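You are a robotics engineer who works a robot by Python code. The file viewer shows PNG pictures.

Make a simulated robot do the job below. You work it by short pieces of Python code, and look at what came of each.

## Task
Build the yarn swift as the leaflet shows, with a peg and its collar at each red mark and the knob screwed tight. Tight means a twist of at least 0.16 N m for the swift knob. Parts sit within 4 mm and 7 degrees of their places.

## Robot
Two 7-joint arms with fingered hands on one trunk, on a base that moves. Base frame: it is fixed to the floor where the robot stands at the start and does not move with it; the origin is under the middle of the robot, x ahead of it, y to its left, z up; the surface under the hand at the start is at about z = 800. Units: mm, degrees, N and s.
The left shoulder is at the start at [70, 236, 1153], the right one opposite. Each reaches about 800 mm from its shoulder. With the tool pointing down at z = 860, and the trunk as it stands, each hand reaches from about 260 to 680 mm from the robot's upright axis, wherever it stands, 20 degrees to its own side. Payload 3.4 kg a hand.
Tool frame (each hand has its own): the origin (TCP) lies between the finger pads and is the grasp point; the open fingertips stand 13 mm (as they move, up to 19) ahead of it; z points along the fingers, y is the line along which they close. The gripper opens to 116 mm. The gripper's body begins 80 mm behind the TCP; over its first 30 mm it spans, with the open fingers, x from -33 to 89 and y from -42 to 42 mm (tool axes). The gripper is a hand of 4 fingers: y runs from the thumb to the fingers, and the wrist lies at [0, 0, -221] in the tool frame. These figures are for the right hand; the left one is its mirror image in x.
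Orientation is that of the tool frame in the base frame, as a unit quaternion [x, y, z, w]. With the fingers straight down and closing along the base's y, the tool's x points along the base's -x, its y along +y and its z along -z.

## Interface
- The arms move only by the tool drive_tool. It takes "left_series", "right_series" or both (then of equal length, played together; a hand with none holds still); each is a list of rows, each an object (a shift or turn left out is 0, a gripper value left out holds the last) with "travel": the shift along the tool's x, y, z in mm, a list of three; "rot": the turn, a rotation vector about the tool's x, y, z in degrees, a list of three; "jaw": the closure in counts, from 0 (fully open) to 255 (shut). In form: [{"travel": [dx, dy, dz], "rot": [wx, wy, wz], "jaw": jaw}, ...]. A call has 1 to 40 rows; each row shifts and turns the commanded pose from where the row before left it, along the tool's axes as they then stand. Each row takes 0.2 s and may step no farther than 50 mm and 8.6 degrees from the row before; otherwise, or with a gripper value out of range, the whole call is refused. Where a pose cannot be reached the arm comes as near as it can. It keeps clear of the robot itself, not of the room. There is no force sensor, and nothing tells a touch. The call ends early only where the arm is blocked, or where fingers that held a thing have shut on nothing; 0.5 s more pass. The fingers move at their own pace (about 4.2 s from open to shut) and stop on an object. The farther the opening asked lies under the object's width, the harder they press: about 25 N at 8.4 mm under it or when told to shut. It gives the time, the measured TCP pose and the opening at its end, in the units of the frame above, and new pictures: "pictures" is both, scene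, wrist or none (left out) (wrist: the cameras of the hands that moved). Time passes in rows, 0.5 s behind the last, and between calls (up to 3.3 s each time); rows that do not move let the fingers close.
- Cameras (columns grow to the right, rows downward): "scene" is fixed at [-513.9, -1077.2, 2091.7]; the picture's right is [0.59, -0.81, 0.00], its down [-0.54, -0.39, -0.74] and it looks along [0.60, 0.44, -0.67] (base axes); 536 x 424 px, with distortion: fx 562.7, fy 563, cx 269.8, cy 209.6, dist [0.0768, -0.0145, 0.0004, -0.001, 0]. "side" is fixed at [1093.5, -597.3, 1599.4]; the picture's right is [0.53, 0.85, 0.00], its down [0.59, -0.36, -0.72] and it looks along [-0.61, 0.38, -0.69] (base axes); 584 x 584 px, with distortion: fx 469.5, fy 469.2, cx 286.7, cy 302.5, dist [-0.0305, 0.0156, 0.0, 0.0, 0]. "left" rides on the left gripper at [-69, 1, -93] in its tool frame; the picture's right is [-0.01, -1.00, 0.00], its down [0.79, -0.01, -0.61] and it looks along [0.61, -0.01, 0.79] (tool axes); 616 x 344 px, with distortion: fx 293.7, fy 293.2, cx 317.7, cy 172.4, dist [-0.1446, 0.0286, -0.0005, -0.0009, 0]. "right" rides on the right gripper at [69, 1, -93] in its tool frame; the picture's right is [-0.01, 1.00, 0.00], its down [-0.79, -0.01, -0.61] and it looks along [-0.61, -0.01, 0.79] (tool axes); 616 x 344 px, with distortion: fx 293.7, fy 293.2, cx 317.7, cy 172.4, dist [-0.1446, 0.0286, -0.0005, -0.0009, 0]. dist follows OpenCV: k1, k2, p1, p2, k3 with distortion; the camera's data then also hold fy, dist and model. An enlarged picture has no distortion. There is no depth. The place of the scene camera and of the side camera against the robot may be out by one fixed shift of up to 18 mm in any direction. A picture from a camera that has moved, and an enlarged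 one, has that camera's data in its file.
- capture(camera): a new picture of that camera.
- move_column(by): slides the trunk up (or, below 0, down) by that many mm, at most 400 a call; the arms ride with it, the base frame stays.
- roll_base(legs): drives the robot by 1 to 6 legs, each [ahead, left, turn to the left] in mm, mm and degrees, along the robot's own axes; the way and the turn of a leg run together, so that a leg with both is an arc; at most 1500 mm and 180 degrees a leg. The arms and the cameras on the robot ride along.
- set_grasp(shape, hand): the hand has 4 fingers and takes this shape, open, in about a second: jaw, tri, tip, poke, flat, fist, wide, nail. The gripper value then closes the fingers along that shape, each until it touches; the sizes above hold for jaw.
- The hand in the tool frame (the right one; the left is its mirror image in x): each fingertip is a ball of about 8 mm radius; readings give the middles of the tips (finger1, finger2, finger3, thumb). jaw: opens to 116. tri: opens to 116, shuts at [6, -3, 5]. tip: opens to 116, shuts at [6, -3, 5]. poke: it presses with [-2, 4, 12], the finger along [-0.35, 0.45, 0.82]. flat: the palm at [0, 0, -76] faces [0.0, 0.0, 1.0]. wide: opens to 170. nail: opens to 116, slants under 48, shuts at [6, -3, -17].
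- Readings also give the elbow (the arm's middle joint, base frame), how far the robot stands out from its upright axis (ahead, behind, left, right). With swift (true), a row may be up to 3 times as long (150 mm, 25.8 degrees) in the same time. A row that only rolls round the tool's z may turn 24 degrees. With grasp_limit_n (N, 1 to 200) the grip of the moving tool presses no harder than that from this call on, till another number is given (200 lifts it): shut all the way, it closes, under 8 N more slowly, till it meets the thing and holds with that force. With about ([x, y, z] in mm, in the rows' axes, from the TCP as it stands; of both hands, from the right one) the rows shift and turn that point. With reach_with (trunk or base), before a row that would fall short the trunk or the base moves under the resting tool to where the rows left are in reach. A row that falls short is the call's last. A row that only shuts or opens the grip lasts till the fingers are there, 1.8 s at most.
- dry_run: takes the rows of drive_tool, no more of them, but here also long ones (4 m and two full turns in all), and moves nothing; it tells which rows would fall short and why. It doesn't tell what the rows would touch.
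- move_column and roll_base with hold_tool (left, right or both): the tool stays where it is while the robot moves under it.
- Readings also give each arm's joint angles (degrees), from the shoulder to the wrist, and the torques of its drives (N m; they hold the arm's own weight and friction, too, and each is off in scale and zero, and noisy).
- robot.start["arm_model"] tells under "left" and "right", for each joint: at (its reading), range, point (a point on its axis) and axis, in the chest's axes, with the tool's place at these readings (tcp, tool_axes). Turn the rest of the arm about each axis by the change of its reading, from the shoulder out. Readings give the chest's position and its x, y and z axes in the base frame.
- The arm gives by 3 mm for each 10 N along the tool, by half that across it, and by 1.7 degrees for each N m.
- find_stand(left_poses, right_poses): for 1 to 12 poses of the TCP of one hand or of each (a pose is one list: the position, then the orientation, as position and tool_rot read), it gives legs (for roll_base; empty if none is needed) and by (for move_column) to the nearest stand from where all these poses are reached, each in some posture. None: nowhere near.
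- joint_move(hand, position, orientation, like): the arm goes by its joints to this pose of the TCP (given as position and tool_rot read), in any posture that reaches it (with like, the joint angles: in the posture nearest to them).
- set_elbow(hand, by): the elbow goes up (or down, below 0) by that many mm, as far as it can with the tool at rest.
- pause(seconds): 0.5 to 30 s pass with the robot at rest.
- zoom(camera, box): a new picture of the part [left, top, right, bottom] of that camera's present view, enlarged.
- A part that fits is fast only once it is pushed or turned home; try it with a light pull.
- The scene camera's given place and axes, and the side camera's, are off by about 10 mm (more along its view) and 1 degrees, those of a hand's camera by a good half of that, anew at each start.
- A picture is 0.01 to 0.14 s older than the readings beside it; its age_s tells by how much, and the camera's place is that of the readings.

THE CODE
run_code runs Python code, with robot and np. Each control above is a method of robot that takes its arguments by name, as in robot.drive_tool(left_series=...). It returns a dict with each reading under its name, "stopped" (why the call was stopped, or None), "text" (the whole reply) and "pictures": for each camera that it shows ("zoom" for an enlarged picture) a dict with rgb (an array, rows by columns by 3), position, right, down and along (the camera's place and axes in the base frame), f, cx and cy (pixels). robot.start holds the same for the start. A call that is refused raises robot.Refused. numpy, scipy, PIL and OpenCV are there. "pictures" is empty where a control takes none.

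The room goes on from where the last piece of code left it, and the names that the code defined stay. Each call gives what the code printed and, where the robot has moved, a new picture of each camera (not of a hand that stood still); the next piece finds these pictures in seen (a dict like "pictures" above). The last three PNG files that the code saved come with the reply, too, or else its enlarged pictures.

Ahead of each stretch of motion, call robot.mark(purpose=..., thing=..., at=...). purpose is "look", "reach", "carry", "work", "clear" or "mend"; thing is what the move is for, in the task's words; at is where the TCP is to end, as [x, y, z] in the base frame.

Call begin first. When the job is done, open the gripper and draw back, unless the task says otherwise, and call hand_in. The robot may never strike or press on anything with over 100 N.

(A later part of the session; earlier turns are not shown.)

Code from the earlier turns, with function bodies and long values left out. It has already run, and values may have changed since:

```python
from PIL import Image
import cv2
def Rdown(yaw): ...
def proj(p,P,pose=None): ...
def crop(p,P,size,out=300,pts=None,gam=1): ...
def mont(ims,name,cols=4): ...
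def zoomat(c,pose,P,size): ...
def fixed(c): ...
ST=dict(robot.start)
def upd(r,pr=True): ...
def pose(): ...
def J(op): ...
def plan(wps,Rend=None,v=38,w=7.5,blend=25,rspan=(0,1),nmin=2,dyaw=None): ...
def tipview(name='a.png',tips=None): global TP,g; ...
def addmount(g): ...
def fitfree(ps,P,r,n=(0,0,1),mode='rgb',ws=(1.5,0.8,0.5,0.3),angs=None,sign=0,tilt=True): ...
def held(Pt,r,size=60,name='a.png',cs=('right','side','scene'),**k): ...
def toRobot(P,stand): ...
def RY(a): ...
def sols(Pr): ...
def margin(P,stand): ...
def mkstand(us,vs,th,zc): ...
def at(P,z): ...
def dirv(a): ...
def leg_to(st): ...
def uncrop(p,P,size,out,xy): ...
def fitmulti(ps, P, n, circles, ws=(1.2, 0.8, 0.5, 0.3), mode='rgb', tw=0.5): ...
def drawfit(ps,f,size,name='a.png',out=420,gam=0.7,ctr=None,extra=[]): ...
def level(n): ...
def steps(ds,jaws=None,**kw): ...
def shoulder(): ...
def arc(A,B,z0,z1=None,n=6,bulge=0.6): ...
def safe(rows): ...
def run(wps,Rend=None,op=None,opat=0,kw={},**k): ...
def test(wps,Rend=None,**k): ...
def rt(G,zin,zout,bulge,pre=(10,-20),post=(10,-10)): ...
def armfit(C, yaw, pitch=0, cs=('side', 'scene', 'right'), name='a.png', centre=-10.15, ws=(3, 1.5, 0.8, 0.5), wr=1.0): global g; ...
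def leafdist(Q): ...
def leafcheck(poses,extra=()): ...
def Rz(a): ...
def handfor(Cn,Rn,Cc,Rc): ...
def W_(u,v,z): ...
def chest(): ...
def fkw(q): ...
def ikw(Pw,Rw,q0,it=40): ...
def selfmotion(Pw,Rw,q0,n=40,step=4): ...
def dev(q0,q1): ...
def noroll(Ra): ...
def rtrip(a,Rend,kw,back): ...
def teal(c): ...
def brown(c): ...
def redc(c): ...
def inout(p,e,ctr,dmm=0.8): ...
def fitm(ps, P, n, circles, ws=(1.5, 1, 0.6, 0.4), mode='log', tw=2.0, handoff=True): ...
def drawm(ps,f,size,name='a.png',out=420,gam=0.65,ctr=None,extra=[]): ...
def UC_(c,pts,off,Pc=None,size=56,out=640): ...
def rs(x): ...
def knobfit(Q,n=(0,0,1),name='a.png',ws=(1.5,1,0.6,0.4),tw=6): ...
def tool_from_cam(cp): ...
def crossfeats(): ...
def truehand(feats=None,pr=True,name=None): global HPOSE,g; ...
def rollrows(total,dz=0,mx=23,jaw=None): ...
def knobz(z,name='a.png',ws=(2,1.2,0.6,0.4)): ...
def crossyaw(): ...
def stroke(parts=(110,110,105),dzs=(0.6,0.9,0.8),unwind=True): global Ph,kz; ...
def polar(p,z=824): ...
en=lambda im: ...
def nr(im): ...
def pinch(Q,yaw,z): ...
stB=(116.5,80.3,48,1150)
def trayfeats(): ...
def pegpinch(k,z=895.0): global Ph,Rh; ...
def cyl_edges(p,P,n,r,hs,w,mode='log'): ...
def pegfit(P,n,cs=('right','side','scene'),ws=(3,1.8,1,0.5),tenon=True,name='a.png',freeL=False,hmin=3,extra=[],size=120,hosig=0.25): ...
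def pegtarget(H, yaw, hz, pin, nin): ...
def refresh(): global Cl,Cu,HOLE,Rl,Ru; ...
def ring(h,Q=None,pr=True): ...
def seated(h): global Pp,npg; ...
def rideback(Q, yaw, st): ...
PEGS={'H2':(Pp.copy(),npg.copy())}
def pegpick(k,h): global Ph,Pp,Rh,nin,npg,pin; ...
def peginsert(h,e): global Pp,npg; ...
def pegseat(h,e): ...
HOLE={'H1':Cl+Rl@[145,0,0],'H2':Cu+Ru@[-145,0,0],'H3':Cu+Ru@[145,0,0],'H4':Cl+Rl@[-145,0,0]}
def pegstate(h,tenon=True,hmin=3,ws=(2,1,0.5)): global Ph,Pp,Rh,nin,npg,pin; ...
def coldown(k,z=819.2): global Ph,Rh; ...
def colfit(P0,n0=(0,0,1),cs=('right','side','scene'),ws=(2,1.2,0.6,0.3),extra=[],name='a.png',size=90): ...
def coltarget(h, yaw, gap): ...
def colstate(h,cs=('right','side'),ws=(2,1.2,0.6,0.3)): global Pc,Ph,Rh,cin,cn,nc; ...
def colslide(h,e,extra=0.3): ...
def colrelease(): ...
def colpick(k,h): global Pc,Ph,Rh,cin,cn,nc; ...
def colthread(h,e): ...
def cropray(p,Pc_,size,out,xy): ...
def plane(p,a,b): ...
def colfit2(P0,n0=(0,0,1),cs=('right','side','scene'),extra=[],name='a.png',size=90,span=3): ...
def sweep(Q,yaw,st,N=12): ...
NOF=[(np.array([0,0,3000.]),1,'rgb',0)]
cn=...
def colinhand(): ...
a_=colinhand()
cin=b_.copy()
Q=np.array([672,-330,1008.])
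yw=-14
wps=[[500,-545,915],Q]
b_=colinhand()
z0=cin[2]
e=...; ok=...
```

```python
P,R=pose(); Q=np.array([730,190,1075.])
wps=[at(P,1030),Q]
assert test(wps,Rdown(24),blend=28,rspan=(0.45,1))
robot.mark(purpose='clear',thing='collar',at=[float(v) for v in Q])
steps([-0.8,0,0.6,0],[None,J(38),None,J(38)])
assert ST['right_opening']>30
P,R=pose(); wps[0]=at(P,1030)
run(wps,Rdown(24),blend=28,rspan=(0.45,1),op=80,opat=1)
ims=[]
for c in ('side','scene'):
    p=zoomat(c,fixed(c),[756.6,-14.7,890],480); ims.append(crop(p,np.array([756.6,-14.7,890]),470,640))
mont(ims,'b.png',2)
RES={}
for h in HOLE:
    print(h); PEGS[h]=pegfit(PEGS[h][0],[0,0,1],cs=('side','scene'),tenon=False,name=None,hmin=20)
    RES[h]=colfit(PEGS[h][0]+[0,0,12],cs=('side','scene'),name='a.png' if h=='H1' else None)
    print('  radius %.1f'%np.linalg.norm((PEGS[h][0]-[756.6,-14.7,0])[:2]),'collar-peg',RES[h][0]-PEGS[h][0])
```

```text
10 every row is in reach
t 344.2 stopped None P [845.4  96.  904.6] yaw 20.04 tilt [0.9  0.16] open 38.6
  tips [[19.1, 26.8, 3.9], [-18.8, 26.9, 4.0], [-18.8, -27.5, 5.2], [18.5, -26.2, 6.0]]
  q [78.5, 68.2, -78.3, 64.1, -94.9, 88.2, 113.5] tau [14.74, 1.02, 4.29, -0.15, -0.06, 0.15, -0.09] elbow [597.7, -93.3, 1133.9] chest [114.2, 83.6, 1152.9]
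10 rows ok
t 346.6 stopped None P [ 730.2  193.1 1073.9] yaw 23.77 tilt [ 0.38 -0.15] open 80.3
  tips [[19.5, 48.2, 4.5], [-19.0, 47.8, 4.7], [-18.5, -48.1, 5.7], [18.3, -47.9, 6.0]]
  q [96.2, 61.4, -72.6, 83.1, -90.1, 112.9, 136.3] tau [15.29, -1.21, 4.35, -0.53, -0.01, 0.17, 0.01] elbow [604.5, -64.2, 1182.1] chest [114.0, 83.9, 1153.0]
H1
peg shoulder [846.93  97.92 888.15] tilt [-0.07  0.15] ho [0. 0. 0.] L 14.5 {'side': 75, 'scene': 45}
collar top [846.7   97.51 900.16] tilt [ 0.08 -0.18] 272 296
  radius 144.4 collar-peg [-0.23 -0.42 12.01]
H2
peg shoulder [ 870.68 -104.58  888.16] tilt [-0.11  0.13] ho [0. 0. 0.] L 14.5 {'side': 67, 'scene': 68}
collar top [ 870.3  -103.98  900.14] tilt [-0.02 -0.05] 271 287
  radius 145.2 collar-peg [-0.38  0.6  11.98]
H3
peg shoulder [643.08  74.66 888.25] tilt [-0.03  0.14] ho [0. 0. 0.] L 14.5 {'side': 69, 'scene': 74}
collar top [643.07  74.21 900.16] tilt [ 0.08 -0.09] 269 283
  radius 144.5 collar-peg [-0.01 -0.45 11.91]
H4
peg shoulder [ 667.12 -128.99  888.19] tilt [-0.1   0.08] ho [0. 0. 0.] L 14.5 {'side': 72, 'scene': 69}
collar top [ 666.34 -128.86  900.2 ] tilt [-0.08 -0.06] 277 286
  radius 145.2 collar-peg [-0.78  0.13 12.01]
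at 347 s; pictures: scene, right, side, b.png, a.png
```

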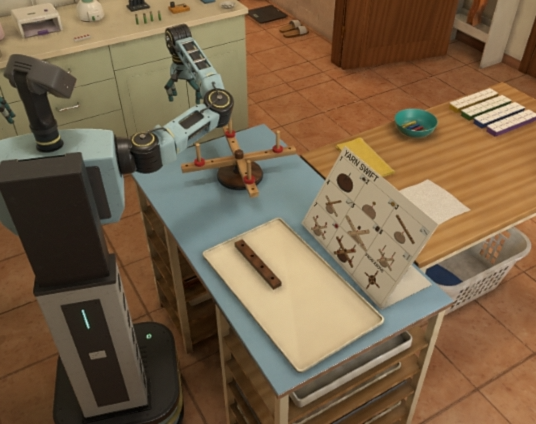

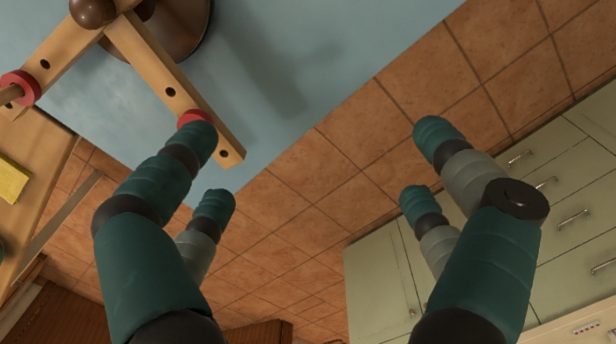

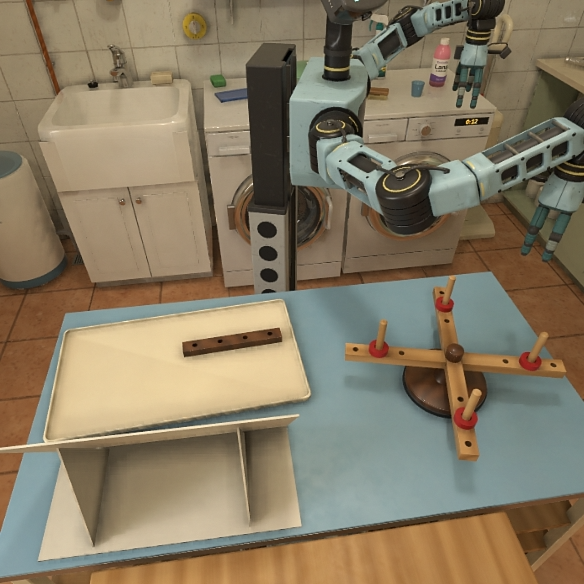

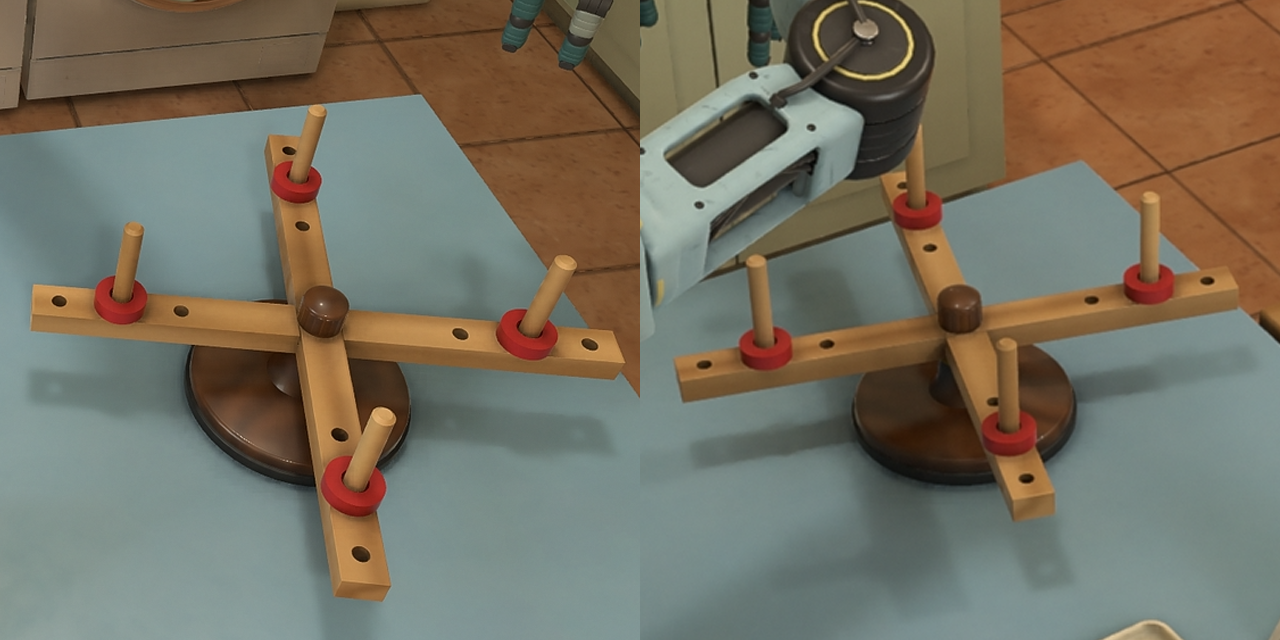

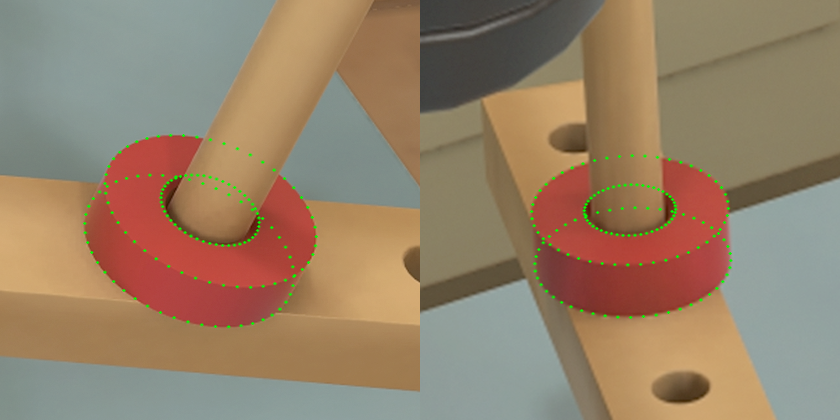

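```python
z=robot.zoom(camera='scene',box=[290,140,450,315])['pictures']['zoom']['rgb']
Image.fromarray(cv2.resize(z,None,fx=1.8,fy=1.8,interpolation=cv2.INTER_CUBIC)).save('a.png')
ims=[]
for c in ('side','scene'):
    K=np.array([756.6,-14.7,890]);p=zoomat(c,fixed(c),K,110); ims.append(crop(p,K,100,480,[(proj(p,np.array([[756.6,-14.7,912.]])),(0,255,0))],gam=0.75))
mont(ims,'b.png',2)
rows=[]
for c in ('side','scene'):
    a=robot.start['pictures'].get(c)
    if a is None: continue
    b=robot.capture(camera=c)['pictures'][c]['rgb']; im=np.hstack([a['rgb'],b]); rows.append(cv2.resize(im,(1168,int(im.shape[0]*1168/im.shape[1]))))
Image.fromarray(np.vstack(rows)).save('c.png')
```

```text
at 347 s; pictures: a.png, b.png, c.png
```

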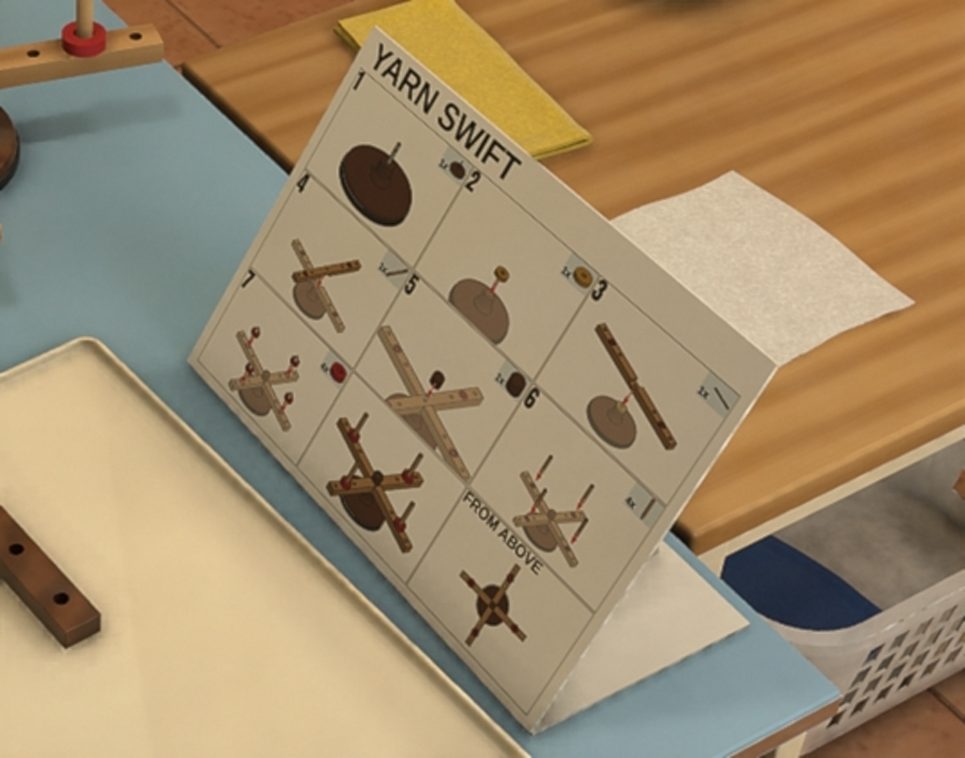

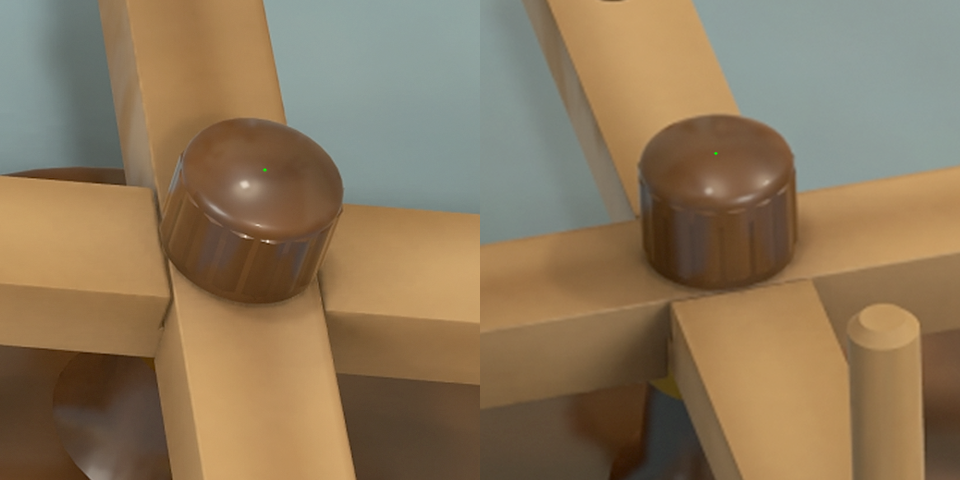

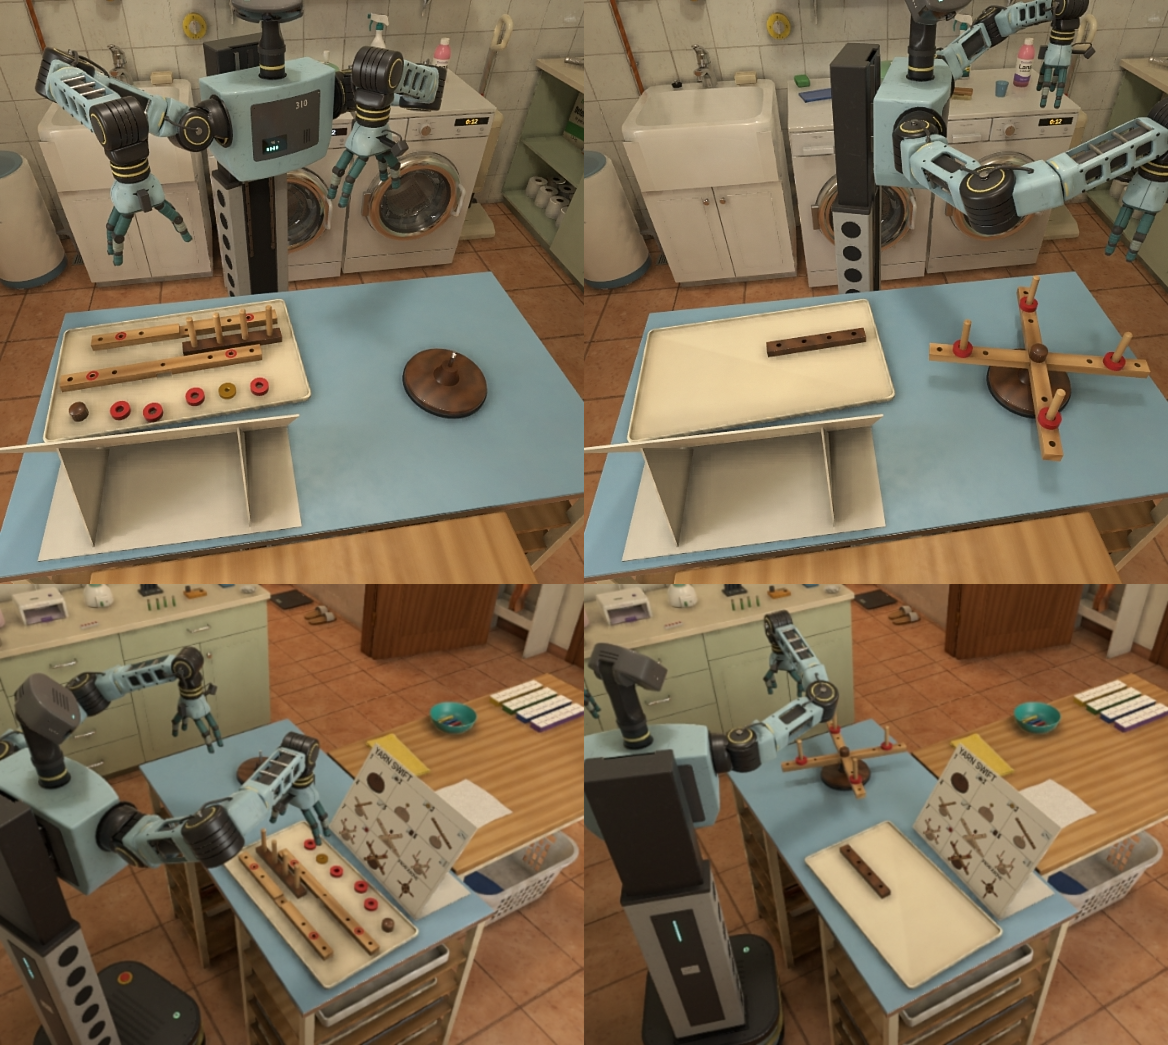

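Request:
hand_in()

```text
Handed in.
```

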